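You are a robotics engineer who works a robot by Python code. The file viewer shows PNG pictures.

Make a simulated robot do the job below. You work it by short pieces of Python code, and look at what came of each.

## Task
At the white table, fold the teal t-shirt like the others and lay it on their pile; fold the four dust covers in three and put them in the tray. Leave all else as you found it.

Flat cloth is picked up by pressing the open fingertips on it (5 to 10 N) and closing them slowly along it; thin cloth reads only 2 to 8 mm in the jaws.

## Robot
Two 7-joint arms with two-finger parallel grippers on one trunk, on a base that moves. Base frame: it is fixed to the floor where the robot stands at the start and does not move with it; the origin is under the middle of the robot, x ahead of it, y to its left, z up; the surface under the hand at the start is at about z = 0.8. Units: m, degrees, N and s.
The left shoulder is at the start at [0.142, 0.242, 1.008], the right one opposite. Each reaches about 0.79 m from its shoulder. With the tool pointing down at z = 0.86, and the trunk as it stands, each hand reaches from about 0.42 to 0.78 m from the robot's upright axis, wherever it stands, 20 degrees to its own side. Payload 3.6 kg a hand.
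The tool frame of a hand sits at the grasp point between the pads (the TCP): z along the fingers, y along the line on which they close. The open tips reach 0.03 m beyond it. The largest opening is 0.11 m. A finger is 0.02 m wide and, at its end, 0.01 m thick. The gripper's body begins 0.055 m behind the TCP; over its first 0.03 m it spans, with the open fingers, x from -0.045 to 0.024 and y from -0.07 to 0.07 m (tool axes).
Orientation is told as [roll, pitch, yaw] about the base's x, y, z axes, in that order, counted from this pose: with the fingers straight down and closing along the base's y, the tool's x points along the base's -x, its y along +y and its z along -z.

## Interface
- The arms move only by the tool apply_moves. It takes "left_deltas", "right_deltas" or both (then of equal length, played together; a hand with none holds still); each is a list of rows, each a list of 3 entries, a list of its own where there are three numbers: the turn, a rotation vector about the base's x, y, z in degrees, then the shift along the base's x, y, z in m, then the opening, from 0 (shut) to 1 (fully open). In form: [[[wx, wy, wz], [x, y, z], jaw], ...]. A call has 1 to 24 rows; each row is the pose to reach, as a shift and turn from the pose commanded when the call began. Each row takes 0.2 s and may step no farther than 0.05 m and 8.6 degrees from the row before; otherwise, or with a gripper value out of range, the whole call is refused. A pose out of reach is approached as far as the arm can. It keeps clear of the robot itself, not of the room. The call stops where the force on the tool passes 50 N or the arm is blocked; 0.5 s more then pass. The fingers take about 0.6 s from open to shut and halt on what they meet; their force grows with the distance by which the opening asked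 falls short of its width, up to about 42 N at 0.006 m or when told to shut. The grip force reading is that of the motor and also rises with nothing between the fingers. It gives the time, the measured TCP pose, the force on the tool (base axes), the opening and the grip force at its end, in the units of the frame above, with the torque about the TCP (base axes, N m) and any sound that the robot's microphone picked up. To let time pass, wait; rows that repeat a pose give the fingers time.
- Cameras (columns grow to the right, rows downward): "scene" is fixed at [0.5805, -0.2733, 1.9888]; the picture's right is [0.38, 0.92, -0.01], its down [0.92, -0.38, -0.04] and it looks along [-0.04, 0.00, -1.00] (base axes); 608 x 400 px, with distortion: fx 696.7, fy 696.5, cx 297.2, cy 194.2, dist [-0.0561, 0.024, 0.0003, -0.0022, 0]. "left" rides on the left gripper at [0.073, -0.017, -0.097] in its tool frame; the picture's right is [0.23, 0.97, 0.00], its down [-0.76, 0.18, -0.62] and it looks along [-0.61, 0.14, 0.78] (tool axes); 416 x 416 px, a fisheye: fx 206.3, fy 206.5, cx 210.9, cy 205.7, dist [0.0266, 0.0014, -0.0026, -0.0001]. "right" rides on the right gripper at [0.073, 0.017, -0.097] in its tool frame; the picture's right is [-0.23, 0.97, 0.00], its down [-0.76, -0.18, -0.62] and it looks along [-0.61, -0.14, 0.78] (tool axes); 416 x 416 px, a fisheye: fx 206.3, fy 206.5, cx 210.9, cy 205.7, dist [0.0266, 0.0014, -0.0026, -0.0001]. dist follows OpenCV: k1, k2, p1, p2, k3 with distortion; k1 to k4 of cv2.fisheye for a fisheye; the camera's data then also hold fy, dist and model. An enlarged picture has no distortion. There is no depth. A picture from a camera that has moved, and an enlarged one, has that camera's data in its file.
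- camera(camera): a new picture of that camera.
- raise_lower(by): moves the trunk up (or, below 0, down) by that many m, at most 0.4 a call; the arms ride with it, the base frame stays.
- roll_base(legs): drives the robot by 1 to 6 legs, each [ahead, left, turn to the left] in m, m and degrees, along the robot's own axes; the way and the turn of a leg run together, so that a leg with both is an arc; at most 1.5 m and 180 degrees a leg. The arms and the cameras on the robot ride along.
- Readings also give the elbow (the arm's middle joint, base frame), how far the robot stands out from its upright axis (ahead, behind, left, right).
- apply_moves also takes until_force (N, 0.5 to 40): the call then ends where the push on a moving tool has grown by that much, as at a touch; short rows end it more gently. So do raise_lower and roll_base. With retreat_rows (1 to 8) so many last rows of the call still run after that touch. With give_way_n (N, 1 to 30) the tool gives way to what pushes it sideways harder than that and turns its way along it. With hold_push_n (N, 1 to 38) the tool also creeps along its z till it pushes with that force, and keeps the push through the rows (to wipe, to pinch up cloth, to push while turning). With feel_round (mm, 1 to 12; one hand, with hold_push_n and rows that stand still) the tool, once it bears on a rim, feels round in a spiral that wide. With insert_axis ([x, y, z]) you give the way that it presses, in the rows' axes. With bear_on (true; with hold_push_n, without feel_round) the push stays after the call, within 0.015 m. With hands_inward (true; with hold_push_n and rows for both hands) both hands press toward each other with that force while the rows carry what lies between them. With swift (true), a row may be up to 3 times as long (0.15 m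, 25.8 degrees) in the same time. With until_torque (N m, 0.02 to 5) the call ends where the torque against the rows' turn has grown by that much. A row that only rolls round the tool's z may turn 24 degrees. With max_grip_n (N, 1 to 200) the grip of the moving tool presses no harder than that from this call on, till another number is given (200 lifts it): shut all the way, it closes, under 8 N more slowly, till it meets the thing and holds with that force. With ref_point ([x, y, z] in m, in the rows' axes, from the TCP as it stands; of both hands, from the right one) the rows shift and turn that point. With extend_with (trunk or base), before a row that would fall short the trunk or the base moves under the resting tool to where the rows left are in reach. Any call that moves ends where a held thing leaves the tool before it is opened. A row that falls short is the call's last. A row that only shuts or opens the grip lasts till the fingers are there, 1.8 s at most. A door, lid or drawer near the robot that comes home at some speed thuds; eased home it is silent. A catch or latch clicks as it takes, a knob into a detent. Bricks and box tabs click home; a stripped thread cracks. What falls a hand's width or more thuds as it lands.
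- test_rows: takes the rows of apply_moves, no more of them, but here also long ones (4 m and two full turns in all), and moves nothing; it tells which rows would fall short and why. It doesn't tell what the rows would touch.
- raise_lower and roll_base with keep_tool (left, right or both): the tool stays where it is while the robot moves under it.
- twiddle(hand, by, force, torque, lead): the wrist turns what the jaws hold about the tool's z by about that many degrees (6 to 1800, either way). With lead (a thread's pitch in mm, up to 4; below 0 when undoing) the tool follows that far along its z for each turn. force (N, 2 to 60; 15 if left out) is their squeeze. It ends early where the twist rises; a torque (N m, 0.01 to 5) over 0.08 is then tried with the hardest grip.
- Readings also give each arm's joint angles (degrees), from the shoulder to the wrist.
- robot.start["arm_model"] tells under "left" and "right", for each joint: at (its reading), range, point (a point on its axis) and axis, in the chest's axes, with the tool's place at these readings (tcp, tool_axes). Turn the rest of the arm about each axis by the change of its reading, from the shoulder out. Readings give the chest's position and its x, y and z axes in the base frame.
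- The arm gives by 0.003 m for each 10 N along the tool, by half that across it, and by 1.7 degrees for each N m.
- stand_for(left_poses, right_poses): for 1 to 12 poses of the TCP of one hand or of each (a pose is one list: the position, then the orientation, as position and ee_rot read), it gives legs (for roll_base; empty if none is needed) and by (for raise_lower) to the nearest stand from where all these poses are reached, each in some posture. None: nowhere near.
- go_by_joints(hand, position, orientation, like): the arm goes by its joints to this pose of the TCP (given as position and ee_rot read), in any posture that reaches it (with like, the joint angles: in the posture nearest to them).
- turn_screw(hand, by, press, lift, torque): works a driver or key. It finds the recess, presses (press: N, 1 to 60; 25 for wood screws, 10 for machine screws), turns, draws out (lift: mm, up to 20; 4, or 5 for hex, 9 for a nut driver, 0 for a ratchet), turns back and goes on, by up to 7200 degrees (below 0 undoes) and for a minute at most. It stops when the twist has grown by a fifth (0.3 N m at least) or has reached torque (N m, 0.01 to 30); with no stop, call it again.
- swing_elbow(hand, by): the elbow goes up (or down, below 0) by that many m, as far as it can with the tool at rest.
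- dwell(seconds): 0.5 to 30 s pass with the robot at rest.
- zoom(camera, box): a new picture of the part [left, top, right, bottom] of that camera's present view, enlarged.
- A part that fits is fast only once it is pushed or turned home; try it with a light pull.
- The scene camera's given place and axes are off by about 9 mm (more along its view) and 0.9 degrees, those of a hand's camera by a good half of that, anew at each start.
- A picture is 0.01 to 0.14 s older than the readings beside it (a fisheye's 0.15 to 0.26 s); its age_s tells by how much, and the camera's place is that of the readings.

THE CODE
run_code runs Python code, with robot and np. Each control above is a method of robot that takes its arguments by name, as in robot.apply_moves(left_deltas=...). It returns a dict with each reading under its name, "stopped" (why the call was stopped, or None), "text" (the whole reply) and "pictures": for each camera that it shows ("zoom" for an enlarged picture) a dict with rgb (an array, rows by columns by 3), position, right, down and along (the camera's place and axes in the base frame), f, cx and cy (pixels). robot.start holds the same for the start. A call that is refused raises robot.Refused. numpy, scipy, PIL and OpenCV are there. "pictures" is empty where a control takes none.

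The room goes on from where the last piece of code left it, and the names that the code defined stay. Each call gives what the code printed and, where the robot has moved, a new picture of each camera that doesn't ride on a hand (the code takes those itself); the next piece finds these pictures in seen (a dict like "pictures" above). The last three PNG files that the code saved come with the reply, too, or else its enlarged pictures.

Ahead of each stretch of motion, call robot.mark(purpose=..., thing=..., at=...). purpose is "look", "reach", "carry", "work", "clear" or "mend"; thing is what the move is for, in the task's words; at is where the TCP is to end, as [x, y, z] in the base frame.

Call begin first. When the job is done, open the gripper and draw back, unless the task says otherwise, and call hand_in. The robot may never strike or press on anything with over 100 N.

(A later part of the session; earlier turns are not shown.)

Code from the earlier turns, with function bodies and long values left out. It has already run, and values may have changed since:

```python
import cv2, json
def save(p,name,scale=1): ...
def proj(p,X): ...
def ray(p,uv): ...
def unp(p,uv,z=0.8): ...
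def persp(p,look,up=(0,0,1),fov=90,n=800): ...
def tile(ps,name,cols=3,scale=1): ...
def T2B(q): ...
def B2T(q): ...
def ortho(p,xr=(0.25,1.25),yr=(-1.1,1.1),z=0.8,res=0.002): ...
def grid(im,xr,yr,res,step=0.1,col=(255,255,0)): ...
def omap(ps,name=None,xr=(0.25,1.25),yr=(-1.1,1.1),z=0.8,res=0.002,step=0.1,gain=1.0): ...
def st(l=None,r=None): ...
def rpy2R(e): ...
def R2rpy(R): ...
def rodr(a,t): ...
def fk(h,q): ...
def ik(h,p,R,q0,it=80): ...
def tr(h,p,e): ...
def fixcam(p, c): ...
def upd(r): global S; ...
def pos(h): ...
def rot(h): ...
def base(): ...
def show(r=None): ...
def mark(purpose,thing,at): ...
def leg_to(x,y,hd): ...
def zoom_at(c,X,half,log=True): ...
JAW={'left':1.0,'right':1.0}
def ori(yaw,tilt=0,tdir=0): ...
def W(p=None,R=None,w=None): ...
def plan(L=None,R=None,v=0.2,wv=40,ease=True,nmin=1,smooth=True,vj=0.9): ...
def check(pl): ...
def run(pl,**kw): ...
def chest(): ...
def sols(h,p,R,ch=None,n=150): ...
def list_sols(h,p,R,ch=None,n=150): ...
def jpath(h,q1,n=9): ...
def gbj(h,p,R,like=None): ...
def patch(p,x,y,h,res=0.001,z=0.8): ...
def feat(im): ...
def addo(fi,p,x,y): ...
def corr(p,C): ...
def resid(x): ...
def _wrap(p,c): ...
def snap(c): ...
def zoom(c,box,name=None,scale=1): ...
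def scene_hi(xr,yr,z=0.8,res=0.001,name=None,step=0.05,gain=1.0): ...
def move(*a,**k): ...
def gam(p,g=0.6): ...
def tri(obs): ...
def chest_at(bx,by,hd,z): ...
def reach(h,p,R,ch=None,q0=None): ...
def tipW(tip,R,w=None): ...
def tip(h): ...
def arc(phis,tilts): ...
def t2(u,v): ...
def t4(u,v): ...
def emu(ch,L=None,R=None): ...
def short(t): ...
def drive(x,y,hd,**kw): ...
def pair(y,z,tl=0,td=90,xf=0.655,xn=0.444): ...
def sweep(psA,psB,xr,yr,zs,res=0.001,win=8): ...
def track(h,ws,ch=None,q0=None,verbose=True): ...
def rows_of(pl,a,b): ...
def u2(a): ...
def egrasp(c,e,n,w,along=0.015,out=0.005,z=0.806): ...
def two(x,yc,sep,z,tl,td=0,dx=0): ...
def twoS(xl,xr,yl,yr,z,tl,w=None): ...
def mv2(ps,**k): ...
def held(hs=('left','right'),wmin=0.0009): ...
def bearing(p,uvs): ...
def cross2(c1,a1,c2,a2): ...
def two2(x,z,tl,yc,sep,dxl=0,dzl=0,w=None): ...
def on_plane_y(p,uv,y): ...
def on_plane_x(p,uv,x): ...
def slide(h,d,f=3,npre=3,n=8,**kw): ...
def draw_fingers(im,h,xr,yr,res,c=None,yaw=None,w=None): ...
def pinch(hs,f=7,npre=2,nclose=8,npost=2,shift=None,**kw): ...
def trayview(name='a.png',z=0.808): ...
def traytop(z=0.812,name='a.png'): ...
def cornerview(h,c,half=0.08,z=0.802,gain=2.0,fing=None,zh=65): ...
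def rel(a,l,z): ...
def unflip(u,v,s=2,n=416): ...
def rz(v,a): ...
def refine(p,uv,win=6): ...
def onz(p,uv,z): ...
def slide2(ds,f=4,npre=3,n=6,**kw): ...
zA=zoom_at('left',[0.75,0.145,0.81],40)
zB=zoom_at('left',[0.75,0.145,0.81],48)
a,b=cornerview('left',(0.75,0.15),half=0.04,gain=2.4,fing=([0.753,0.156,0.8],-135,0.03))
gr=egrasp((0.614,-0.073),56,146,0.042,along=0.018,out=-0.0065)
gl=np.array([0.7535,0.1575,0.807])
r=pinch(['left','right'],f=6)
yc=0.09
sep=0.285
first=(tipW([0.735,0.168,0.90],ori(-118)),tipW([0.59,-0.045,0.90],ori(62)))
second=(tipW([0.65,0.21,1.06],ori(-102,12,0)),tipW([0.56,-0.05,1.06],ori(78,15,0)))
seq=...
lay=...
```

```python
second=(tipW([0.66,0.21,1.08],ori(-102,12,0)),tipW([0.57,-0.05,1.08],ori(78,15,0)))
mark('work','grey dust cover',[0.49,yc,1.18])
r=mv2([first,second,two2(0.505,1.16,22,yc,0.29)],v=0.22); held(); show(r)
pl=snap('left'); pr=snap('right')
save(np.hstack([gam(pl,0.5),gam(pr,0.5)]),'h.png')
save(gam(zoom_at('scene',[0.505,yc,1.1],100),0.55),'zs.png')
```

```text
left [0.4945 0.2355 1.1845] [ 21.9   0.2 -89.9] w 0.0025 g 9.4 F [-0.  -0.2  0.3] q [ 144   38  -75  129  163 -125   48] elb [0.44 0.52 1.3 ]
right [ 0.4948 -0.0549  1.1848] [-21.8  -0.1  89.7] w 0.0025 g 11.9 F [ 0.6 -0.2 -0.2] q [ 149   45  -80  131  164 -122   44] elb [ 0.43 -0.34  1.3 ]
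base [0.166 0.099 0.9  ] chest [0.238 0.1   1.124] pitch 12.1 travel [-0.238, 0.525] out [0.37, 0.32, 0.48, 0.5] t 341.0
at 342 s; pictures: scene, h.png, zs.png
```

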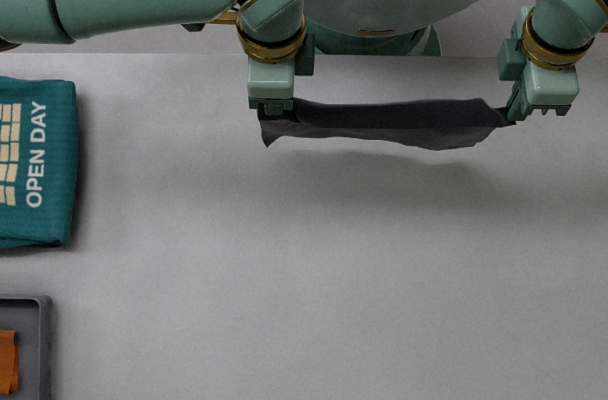

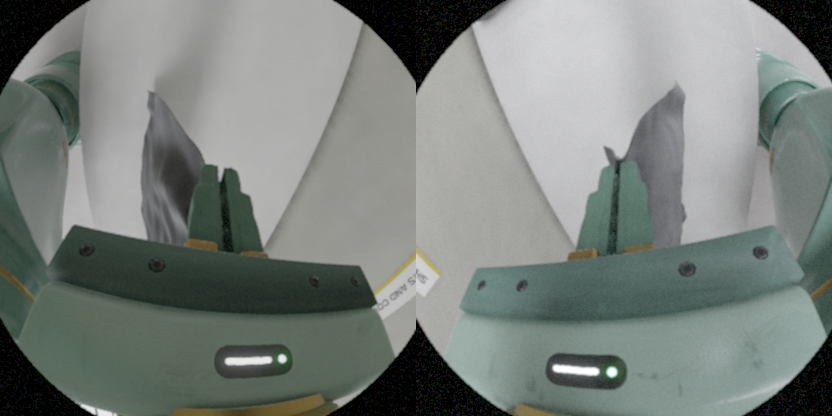

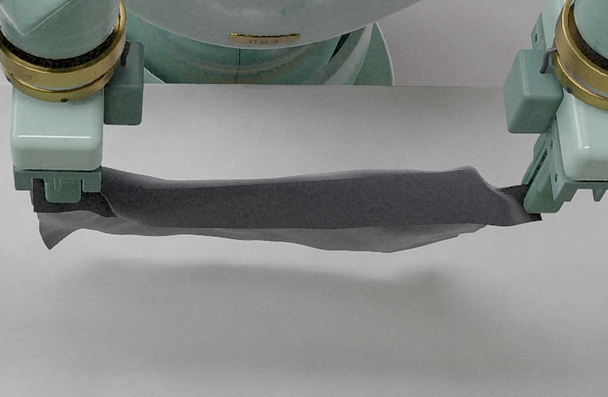

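```python
sp=0.293
lay=[two2(0.525,1.108,20,yc,sp),two2(0.62,1.025,15,yc,sp),two2(0.74,0.92,10,yc,sp),two2(0.825,0.848,7,yc,sp),two2(0.838,0.809,5,yc,sp)]
mark('work','grey dust cover',[0.835,yc,0.84])
r=mv2(lay,v=0.2); held(); show(r)
pl=snap('left'); pr=snap('right')
save(np.hstack([gam(zoom_at('left',tip('left'),110),0.45),gam(zoom_at('right',tip('right'),110),0.45)]),'h.png')
im=scene_hi((0.45,0.93),(-0.15,0.33),res=0.0006,name='s.png',gain=2.0)
```

```text
left [0.8348 0.2367 0.8384] [  4.8   0.1 -90.1] w 0.0025 g 9.8 F [-0.1  0.1  0.4] q [  86    7  -69   41   95 -103  -27] elb [0.56 0.36 1.04]
right [ 0.8346 -0.0573  0.8389] [-5.1  0.4 90.4] w 0.0025 g 12.4 F [-0.   0.1 -0.4] q [  88   15  -77   49  102 -100  -26] elb [ 0.56 -0.19  1.05]
base [0.166 0.099 0.9  ] chest [0.238 0.1   1.125] pitch 12.1 travel [-0.238, 0.525] out [0.73, 0.32, 0.33, 0.37] t 346.2
at 346 s; pictures: scene, h.png, s.png
```

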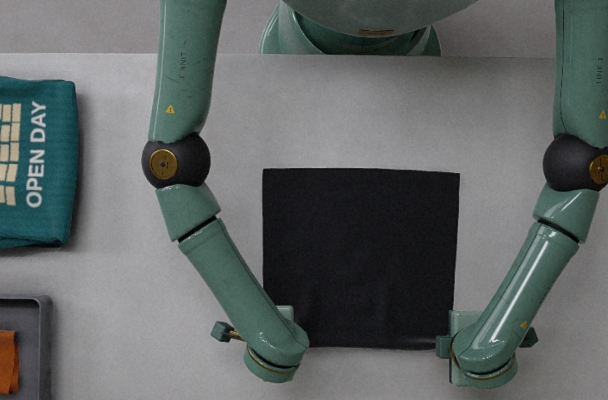

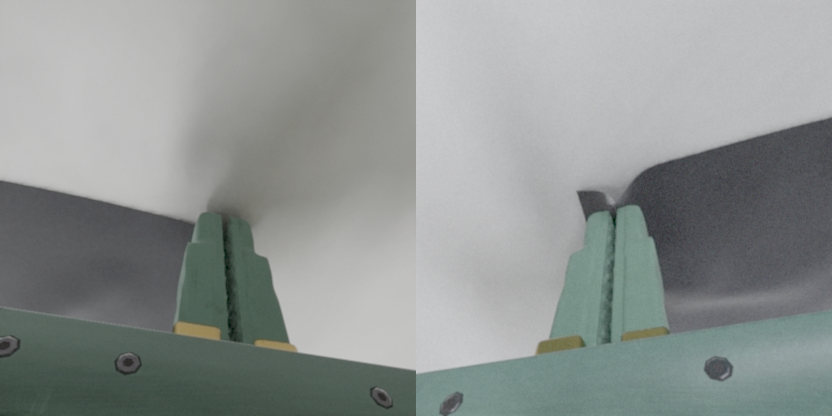

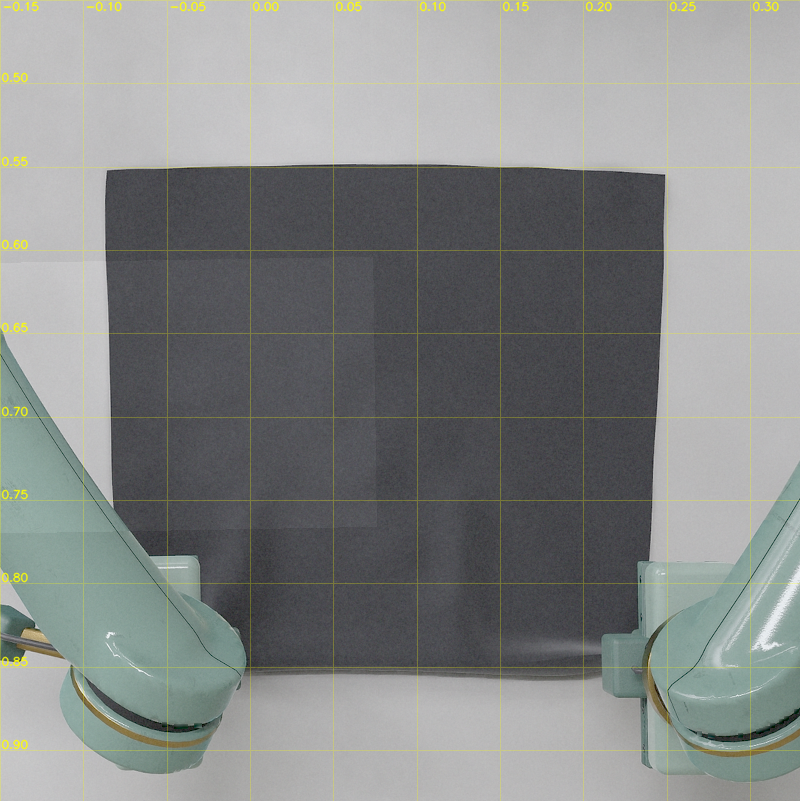

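```python
zs=zoom_at('scene',[0.85,0.11,0.805],45)
save(cv2.resize(gam(zs,0.4),None,fx=2,fy=2,interpolation=cv2.INTER_CUBIC),'zs.png')
```

```text
at 346 s; pictures: zs.png
```

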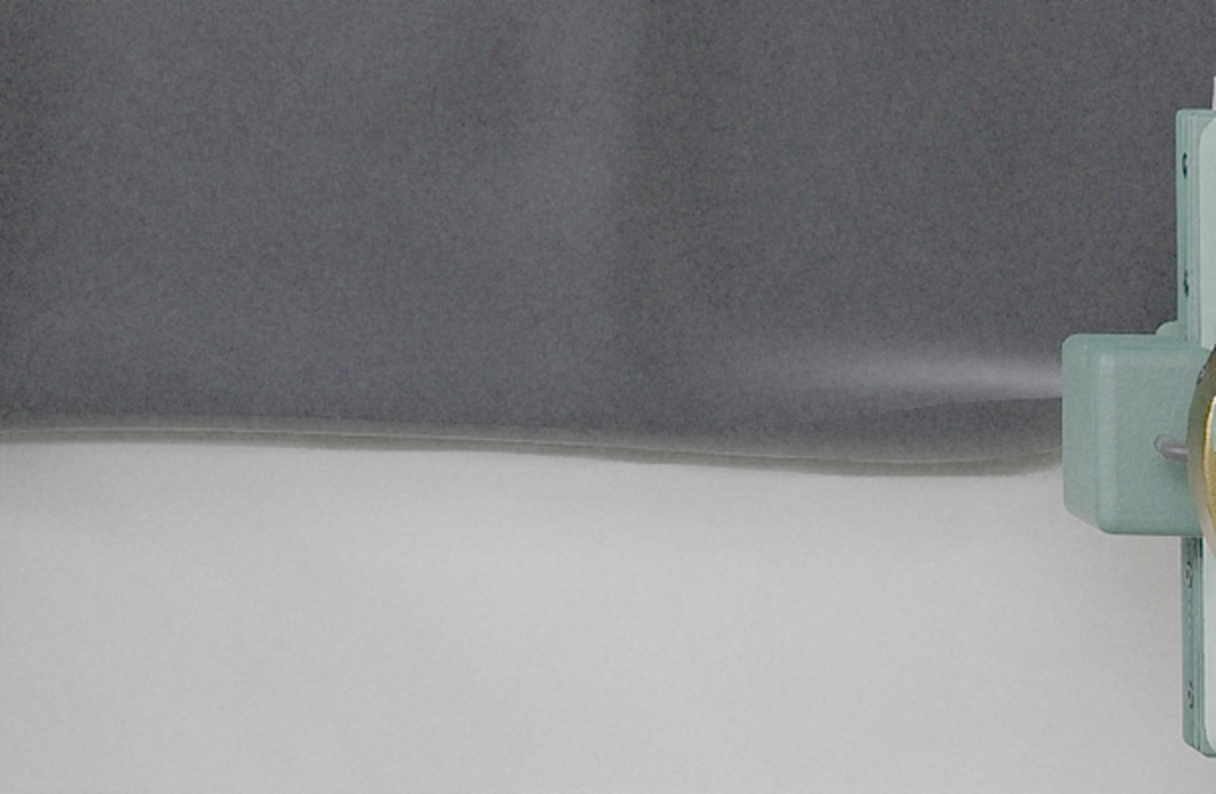

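```python
sp=0.297
mark('work','grey dust cover',[0.85,yc,0.832])
mv2([two2(0.842,0.85,4,yc,sp),two2(0.828,0.825,3,yc,sp),two2(0.812,0.805,2,yc,sp)],v=0.12); held()
zs0=zoom_at('scene',[0.83,0.10,0.805],60)
def iron(ds,w,f=3,npre=2,n=7):
    k={}
    for h,dd in ds.items():
        dd=T2B(dd); k[h+'_deltas']=[[[0,0,0],[0,0,0],JAW[h]]]*npre+[[[0,0,0],[float(x) for x in dd*a],float(w/0.11*a)] for a in np.linspace(0,1,n+1)[1:]]; JAW[h]=w/0.11
    return upd(robot.apply_moves(**k,hold_push_n=f))
save(gam(zs0,0.4),'zs.png')
save(np.hstack([gam(zoom_at('left',tip('left'),80),0.45),gam(zoom_at('right',tip('right'),80),0.45)]),'h.png')
```

```text
at 348 s; pictures: scene, zs.png, h.png
```

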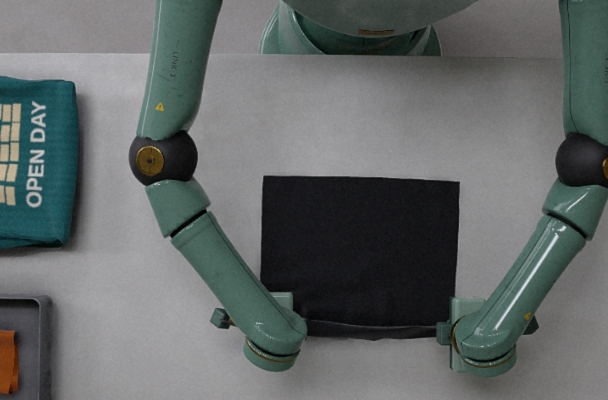

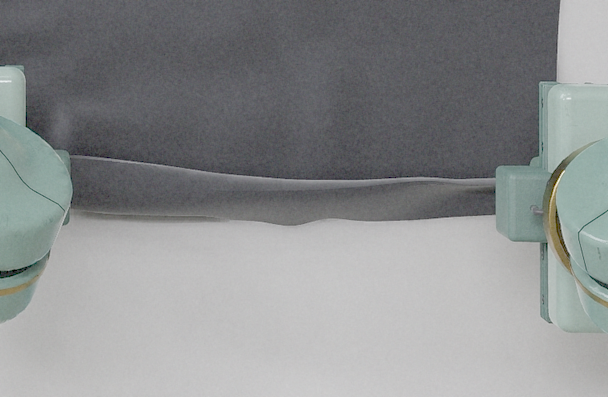

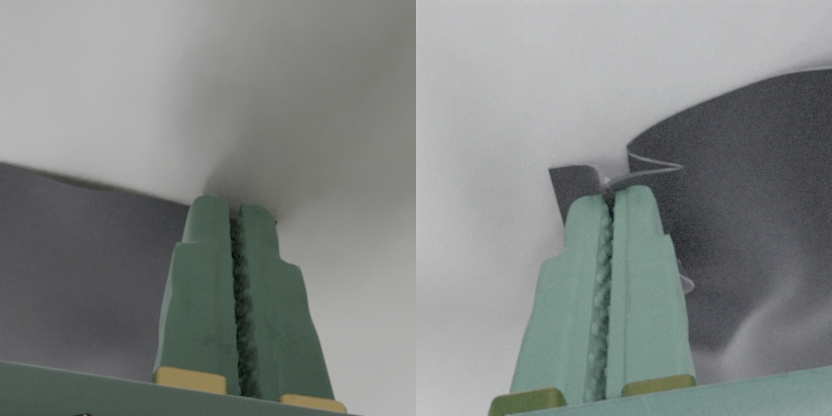

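```python
mv2([two2(0.845,0.806,4,yc,sp),two2(0.868,0.803,4,yc,sp)],dry=True)
mv2([two2(0.846,0.806,4,yc,sp)],v=0.1); held()
zs0=zoom_at('scene',[0.85,0.10,0.805],60)
save(gam(zs0,0.4),'zs.png')
save(np.hstack([gam(zoom_at('left',tip('left'),80),0.45),gam(zoom_at('right',tip('right'),80),0.45)]),'h.png')
```

```text
2 rows: left hand would fall short: row 2 (row 2: the arm is stretched; short by 0.014 m and 0.0 degrees; the last pose is in reach with the trunk moved by -0.15 m; with extend_with the robot looks for a place from which the rows are in reach)
right hand would fall short: row 2 (row 2: the arm is stretched; short by 0.003 m and 0.0 degrees; the last pose is in reach with the trunk moved by -0.1 m; with extend_with the robot looks for a place from which the rows are in reach)
at 349 s; pictures: scene, zs.png, h.png
```

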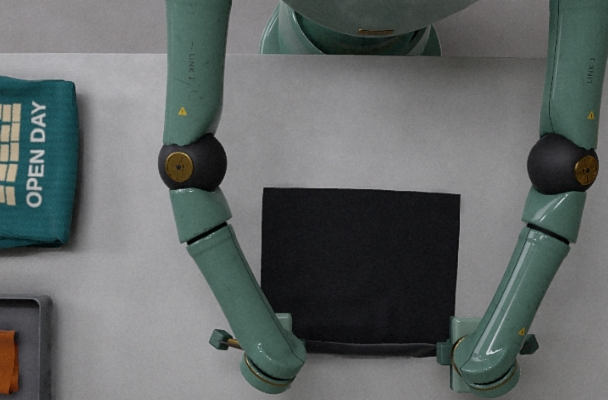

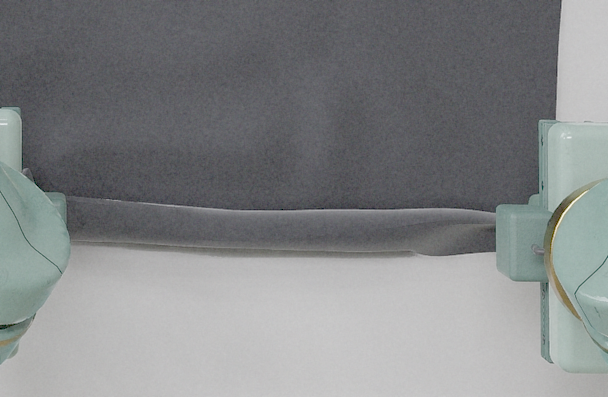

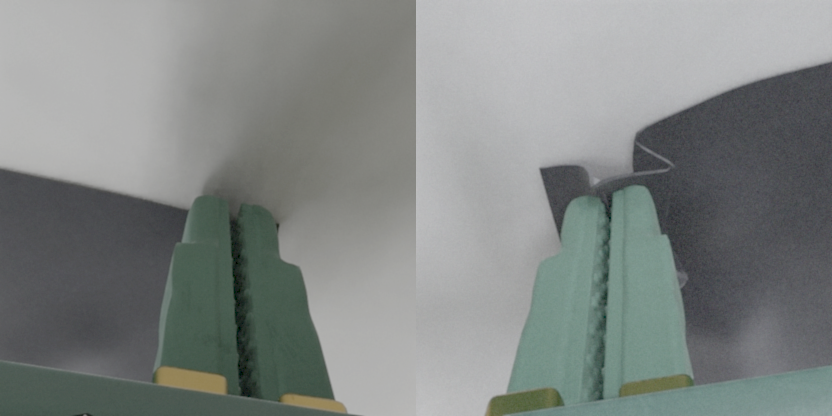

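```python
mark('reach','grey dust cover',[0.70,0.08,0.88])
r=mv2([two2(0.847,0.808,4,yc,sp,w=0.022),two2(0.84,0.85,3,yc,sp,w=0.03),(tipW([0.715,0.232,0.85],ori(-92),0.044),tipW([0.705,-0.072,0.85],ori(88),0.044))],v=0.18)
ps=snap('scene')
a,b=cornerview('left',(0.67,0.235),half=0.1,gain=2.2); c,d=cornerview('right',(0.67,-0.075),half=0.1,gain=2.2)
tile([c,a],'cv.png',2,1.0)
im=scene_hi((0.53,0.93),(-0.15,0.33),res=0.0006,name='s.png',gain=2.0,step=0.02)
```

```text
at 351 s; pictures: scene, cv.png, s.png
```

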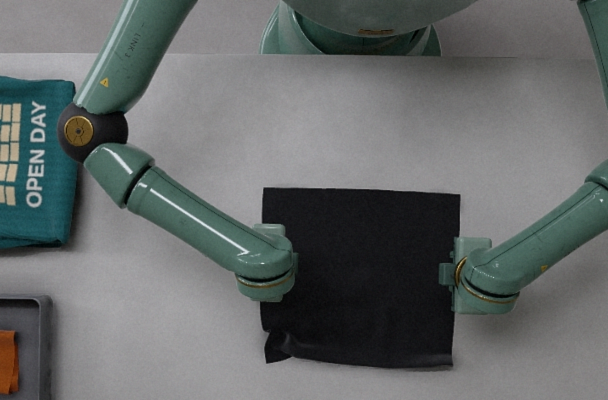

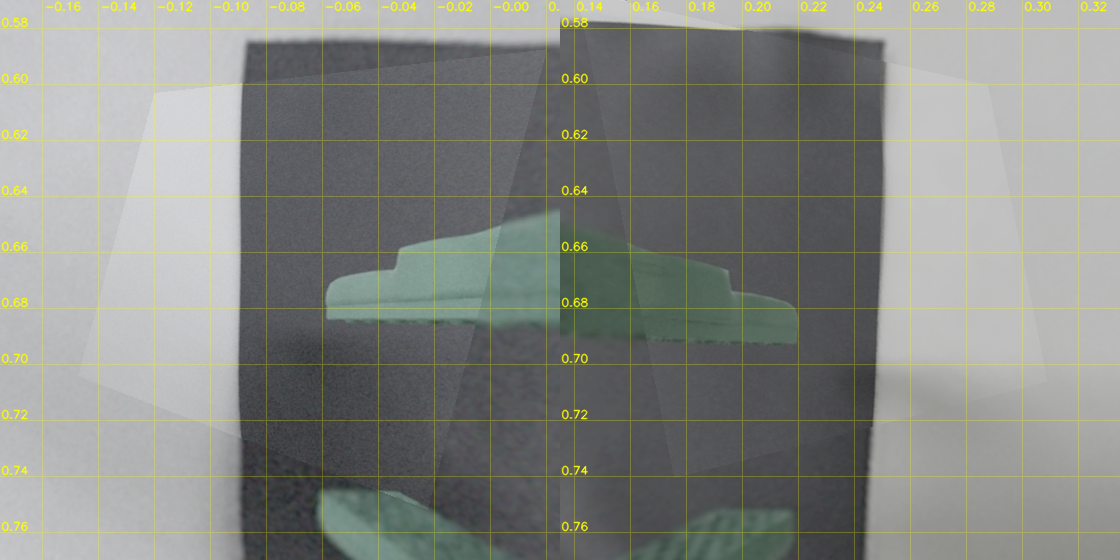

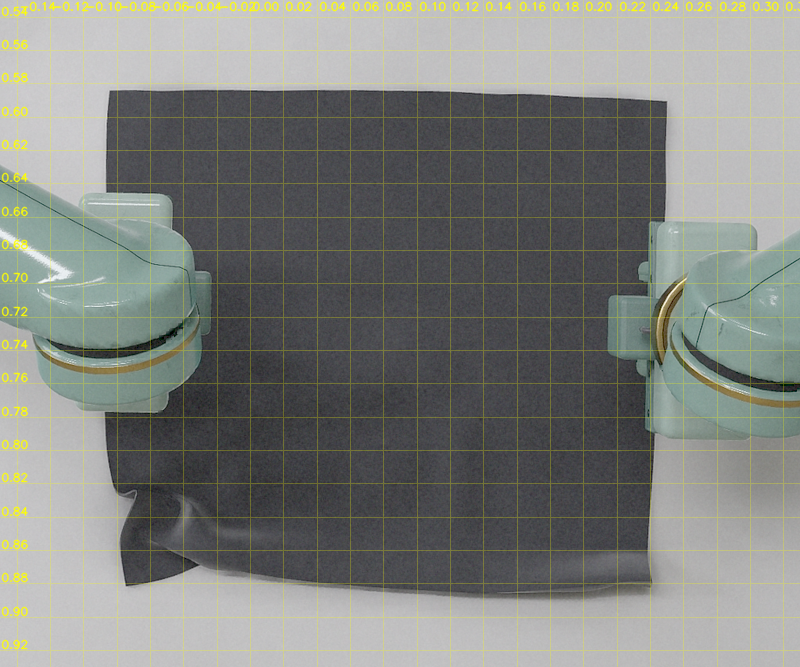

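```python
gl=np.array([0.696,0.2325,0.806]); gr=np.array([0.693,-0.073,0.806])
move([tipW(gl+[0.002,0,0.018],ori(-91),0.044),tipW(gl,ori(-91),0.044)],[tipW(gr+[0.002,0,0.018],ori(89),0.044),tipW(gr,ori(89),0.044)],v=0.1)
mark('work','grey dust cover',gl+[0,0,0.025])
r=pinch(['left','right'],f=7); show(r); held()
save(np.hstack([gam(zoom_at('left',tip('left'),100),0.45),gam(zoom_at('right',tip('right'),100),0.45)]),'h.png')
im=scene_hi((0.53,0.93),(-0.15,0.33),res=0.0006,name='s.png',gain=2.0,step=0.02)
```

```text
left [0.6957 0.2318 0.8313] [  0.1  -0.1 -91.6] w 0.0022 g 9.2 F [-0.8 -1.3  6.9] q [  78   27  -73   90  107 -116    5] elb [0.52 0.46 1.01]
right [ 0.6925 -0.0721  0.8329] [ 0.  -0.5 89. ] w 0.0028 g 6.5 F [-1.1  2.   7. ] q [  83   37  -81   95  109 -107    3] elb [ 0.52 -0.3   1.04]
base [0.166 0.099 0.9  ] chest [0.237 0.1   1.125] pitch 12.0 travel [-0.238, 0.525] out [0.59, 0.32, 0.43, 0.47] t 359.5
at 360 s; pictures: scene, h.png, s.png
```

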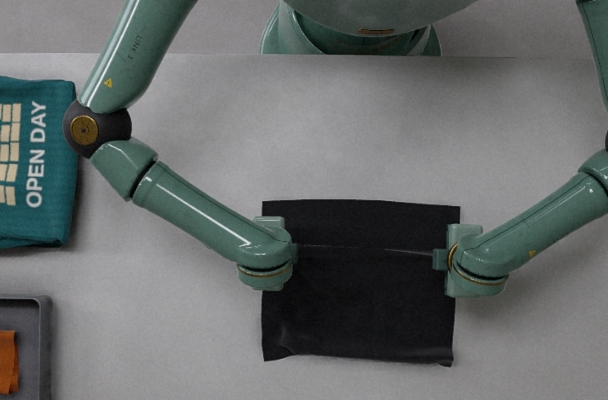

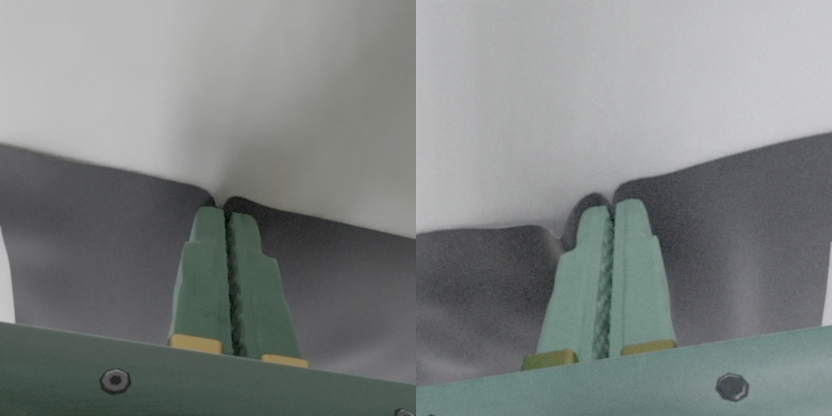

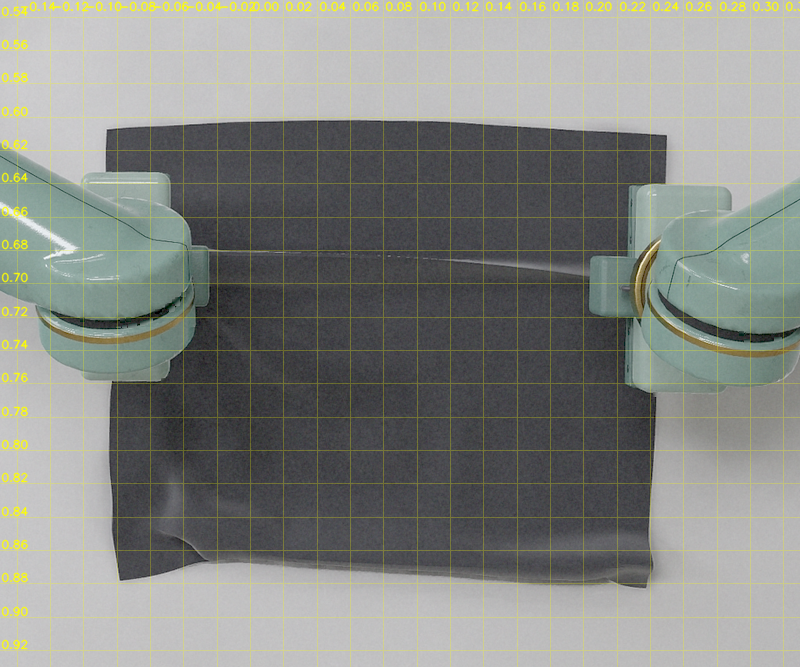

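```python
sp=0.304
mark('carry','grey dust cover',[0.752,0.015,1.13])
r=mv2([two2(0.70,0.87,0,0.078,sp),two2(0.745,1.0,2,0.045,sp),two2(0.752,1.10,3,0.015,sp)],v=0.2); held()
pl=snap('left'); pr=snap('right')
save(np.hstack([gam(zoom_at('left',tip('left')-[0,0,0.15],70),0.45),gam(zoom_at('right',tip('right')-[0,0,0.15],70),0.45)]),'h.png')
save(gam(zoom_at('scene',[0.752,0.015,1.05],100),0.5),'zs.png')
```

```text
at 364 s; pictures: scene, h.png, zs.png
```

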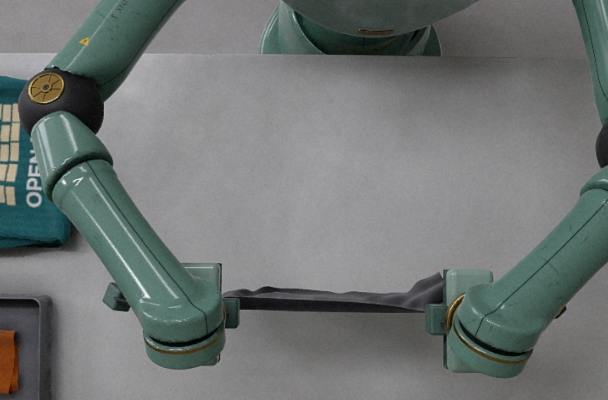

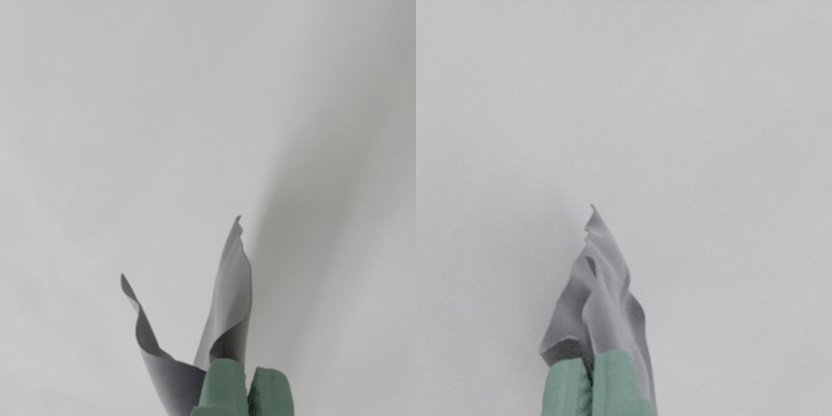

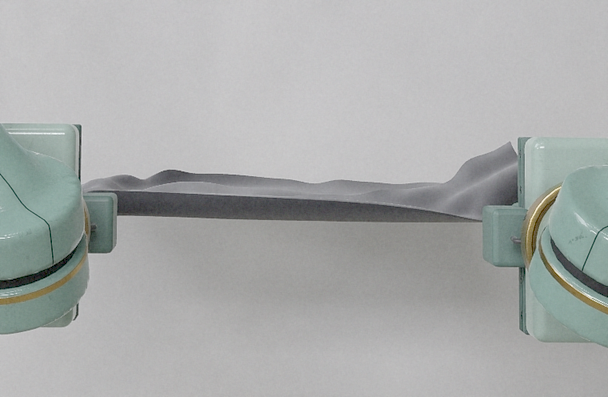

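```python
mark('carry','grey dust cover',[0.792,-0.668,1.13])
r=drive(0.204,-0.580,0); held(); show(r)
print(tip('left'),tip('right'))
traytop(0.812)
```

```text
left [ 0.7905 -0.5086  1.1263] [  2.6  -0.1 -90.5] w 0.0022 g 8.6 F [ 0.2 -1.5 -0.1] q [ 118    8  -78   58  148 -140   15] elb [ 0.59 -0.31  1.21]
right [ 0.7873 -0.8129  1.1259] [-2.8  0.3 89.6] w 0.0028 g 5.9 F [ 0.   1.4 -0.4] q [ 121   35  -85   72  151 -138    3] elb [ 0.55 -0.97  1.21]
base [ 0.201 -0.569  0.3  ] chest [ 0.277 -0.571  1.125] pitch 12.1 travel [-0.238, 0.525] out [0.64, 0.31, 0.33, 0.46] t 368.2
[ 0.79189648 -0.50868824  1.09633093] [ 0.78871943 -0.81307551  1.09593623]
at 370 s; pictures: scene, a.png
```

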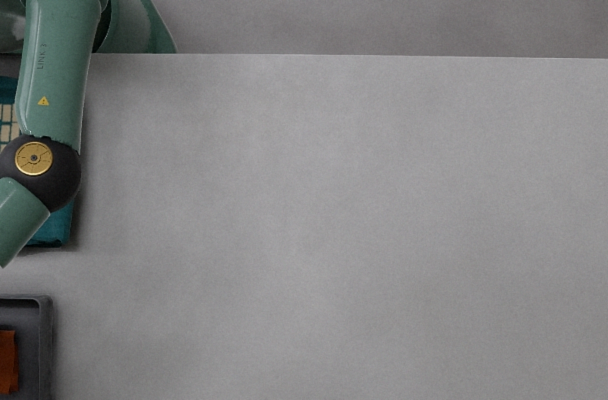

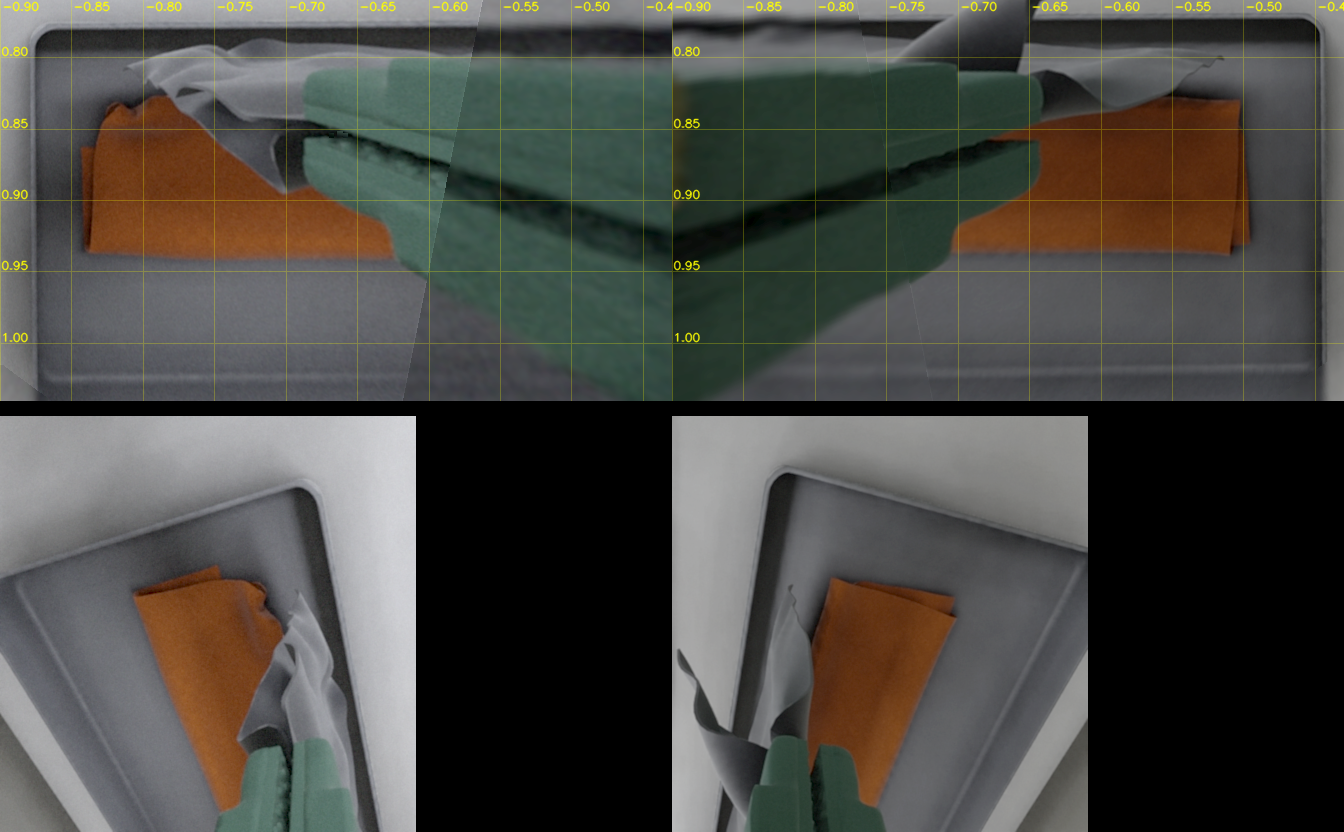

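```python
yc=-0.669; sp=0.304
def traypath(dz,dx=0.0):
    return [two2(x+dx,z+dz,tl,yc,sp) for x,z,tl in [(0.806,1.037,3),(0.824,1.014,5),(0.881,0.964,13),(0.953,0.900,25),(0.905,0.886,23),(0.868,0.852,20),(0.852,0.822,18)]]
seq=traypath(0.008)
mv2(seq,dry=True)
mark('work','grey dust cover',[0.843,yc,0.858])
r=mv2(seq,v=0.14); held(); show(r)
trayview(z=0.816)
```

```text
12 rows: every row is in reach
left [ 0.8425 -0.5162  0.8583] [ 17.8   0.1 -89.9] w 0.0022 g 8.3 F [-0.1 -0.2  0.1] q [ 86  11 -79  68  88 -98  -4] elb [ 0.6  -0.3   1.04]
right [ 0.8421 -0.8204  0.8586] [-17.9   0.2  90. ] w 0.0028 g 6.5 F [0.7 0.2 0.5] q [ 82  39 -73  82  90 -94 -21] elb [ 0.55 -0.99  1.04]
base [ 0.201 -0.569  0.3  ] chest [ 0.277 -0.57   1.125] pitch 12.1 travel [-0.238, 0.525] out [0.68, 0.31, 0.34, 0.49] t 373.0
at 373 s; pictures: scene, a.png
```

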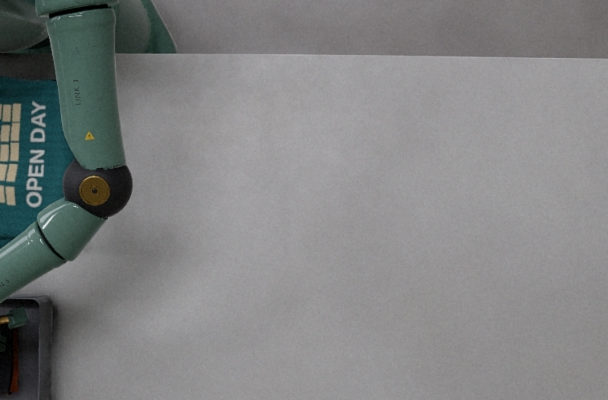

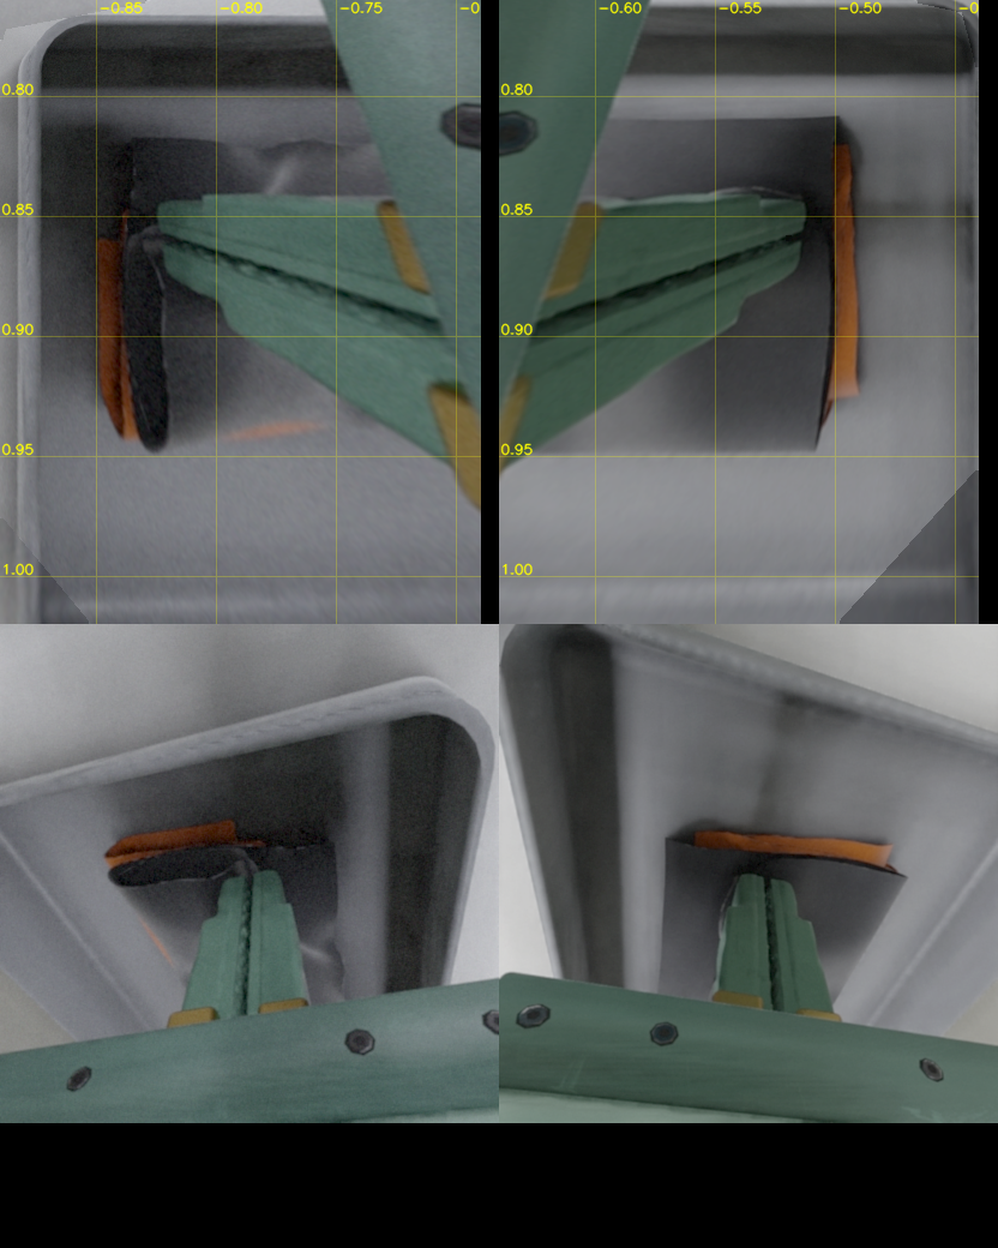

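```python
zr=zoom_at('right',[0.89,-0.825,0.825],55); zl=zoom_at('left',[0.89,-0.508,0.825],55)
save(np.hstack([cv2.resize(gam(z_,0.38),None,fx=2,fy=2,interpolation=cv2.INTER_CUBIC) for z_ in (zr,zl)]),'h.png')
```

```text
at 373 s; pictures: h.png
```

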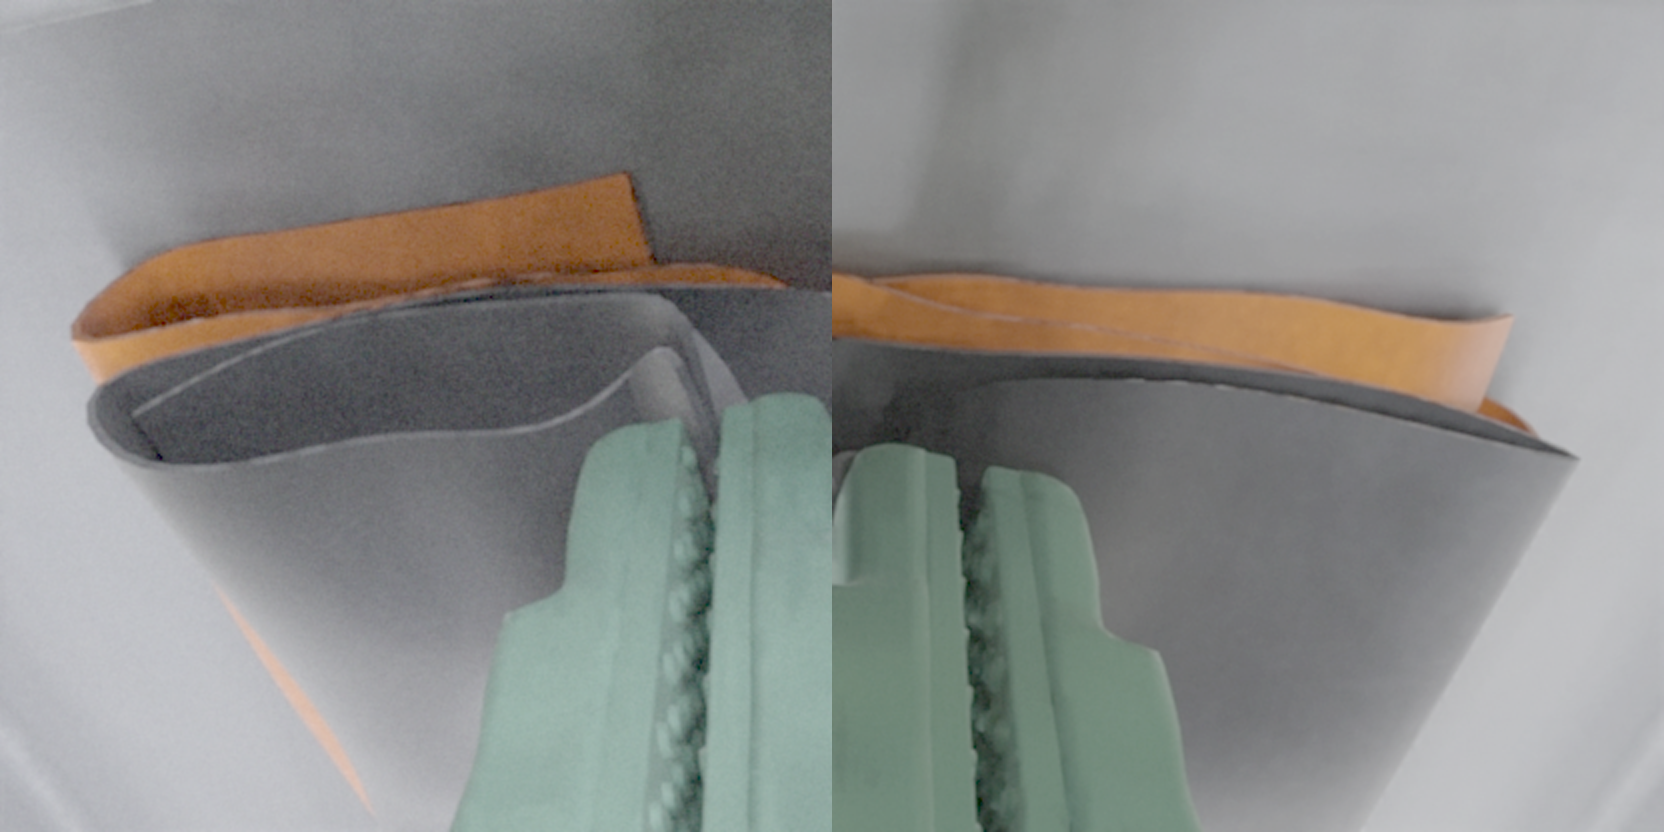

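```python
def release(dz,x0=0.847,x1=0.816):
    return [two2(x0,0.821+dz,16,yc,sp),two2(x0,0.821+dz,15,yc,sp,w=0.016),two2(x1,0.821+dz,6,yc,sp),two2(x1+0.004,0.885+dz,5,yc,sp+0.02,w=0.03),two2(0.83,0.98,5,yc,sp+0.05,w=0.044)]
mark('clear','grey dust cover',[0.83,yc,1.01])
r=mv2(release(0.008),v=0.13); show(r)
traytop(0.822)
zr=zoom_at('right',[0.88,-0.81,0.82],45); zl=zoom_at('left',[0.88,-0.52,0.82],45)
save(np.hstack([cv2.resize(gam(z_,0.4),None,fx=1.8,fy=1.8,interpolation=cv2.INTER_CUBIC) for z_ in (zr,zl)]),'h.png')
```

```text
left [ 0.8278 -0.4927  1.0106] [  5.2  -0.2 -90.2] w 0.045 g 0.0 F [ 0.   0.  -0.3] q [ 103   11  -75   61  123 -125    2] elb [ 0.61 -0.3   1.14]
right [ 0.8275 -0.8467  1.0097] [-5.3 -0.3 90.2] w 0.0428 g 0.1 F [-0.1 -0.  -0.4] q [ 102   38  -75   72  126 -125  -13] elb [ 0.56 -0.98  1.13]
base [ 0.201 -0.569  0.3  ] chest [ 0.277 -0.571  1.125] pitch 12.1 travel [-0.238, 0.525] out [0.68, 0.31, 0.35, 0.48] t 375.8
at 376 s; pictures: scene, a.png, h.png
```

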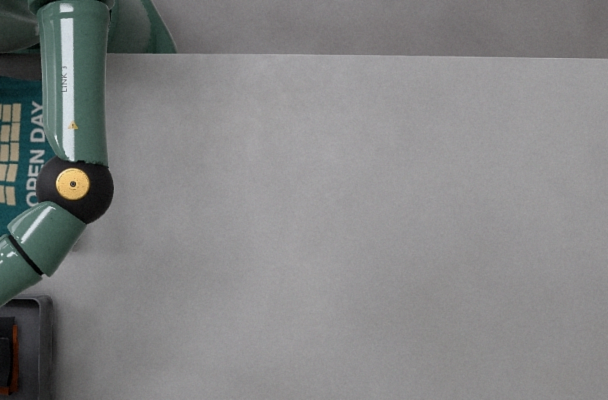

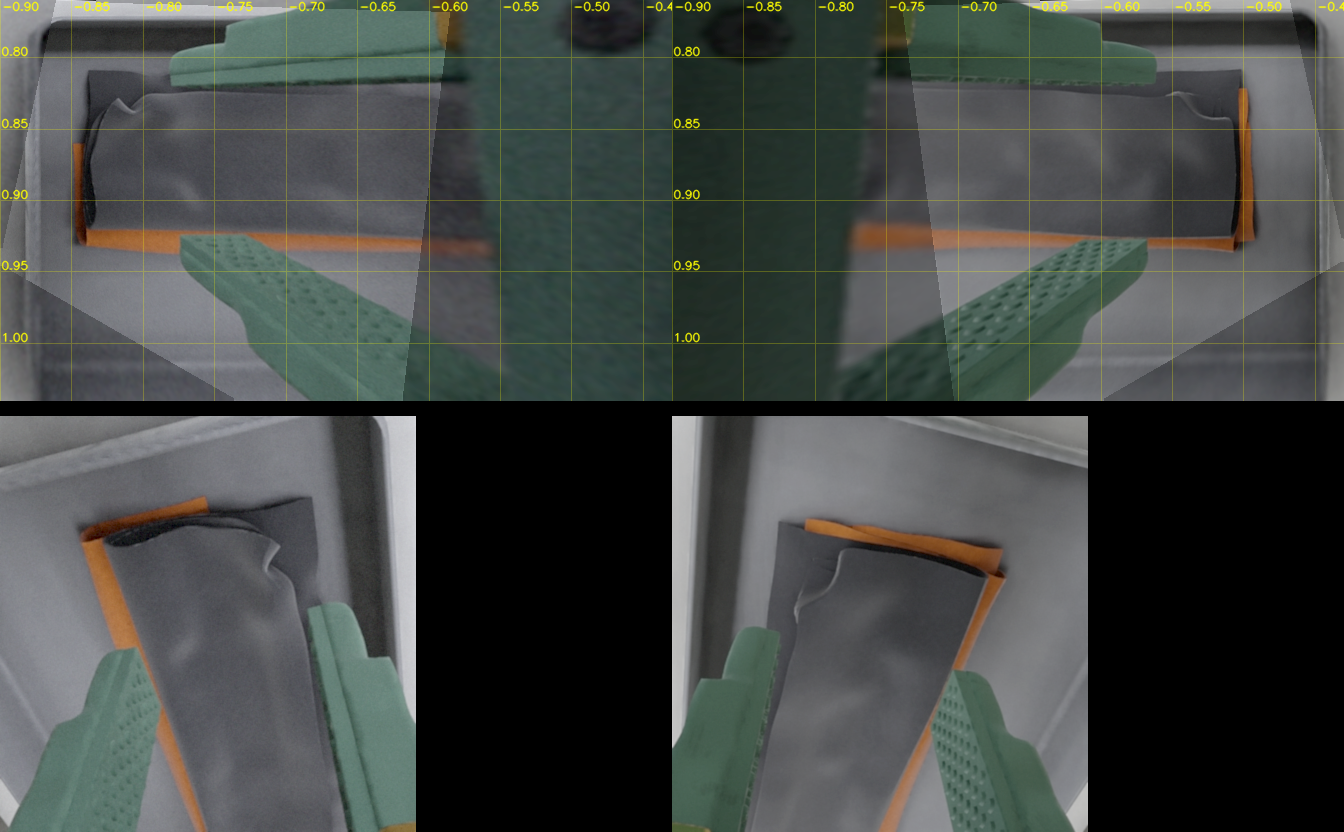

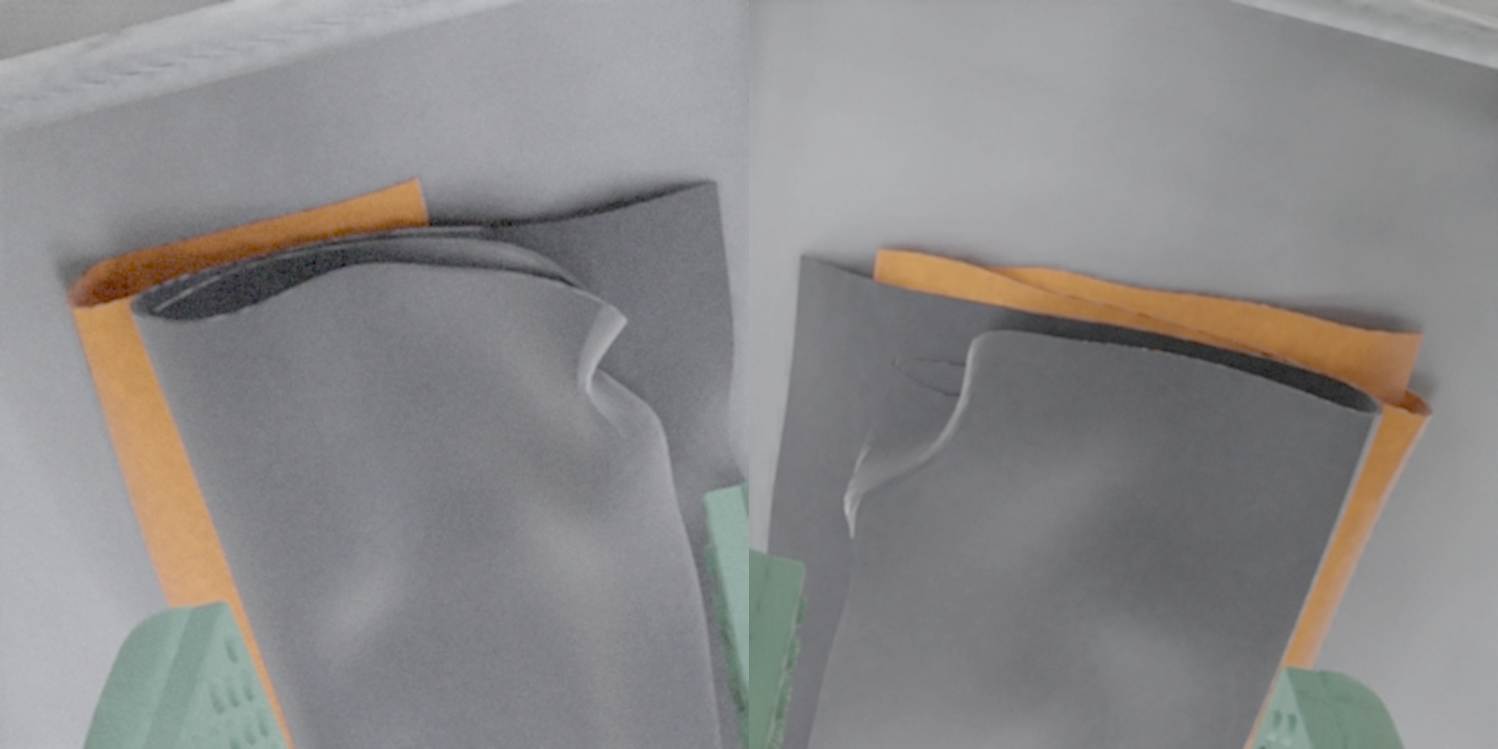

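```python
mark('reach','purple dust cover',[0.754,0.783,1.01])
r=drive(0.185,0.515,21); show(r)
print(tip('left'),tip('right'))
pl=snap('left'); pr=snap('right')
zl=zoom_at('left',[0.79,0.76,0.82],75); zr=zoom_at('right',[0.79,0.76,0.82],45)
save(np.hstack([gam(pl,0.6),gam(pr,0.6)]),'h0.png')
save(np.hstack([cv2.resize(gam(z_,0.55),None,fx=1.8,fy=1.8,interpolation=cv2.INTER_CUBIC) for z_ in (zl,zr)]),'h.png')
```

```text
left [0.7581 0.8113 1.0102] [  5.2  -0.2 -70.9] w 0.045 g 0.1 F [ 0.1 -0.4  0. ] q [ 103   11  -75   61  123 -125    2] elb [0.48 0.92 1.14]
right [0.8753 0.4772 1.0096] [ -5.3  -0.4 109.5] w 0.0428 g 0.0 F [0.5 0.2 0.4] q [ 102   38  -75   72  126 -124  -13] elb [0.67 0.26 1.13]
base [ 0.192  0.53  19.6  ] chest [0.264 0.556 1.125] pitch 12.1 travel [-0.238, 0.525] out [0.68, 0.31, 0.35, 0.48] t 381.5
[0.76069323 0.81206461 0.98032365] [0.87781323 0.47828067 0.97972899]
at 382 s; pictures: scene, h0.png, h.png
```

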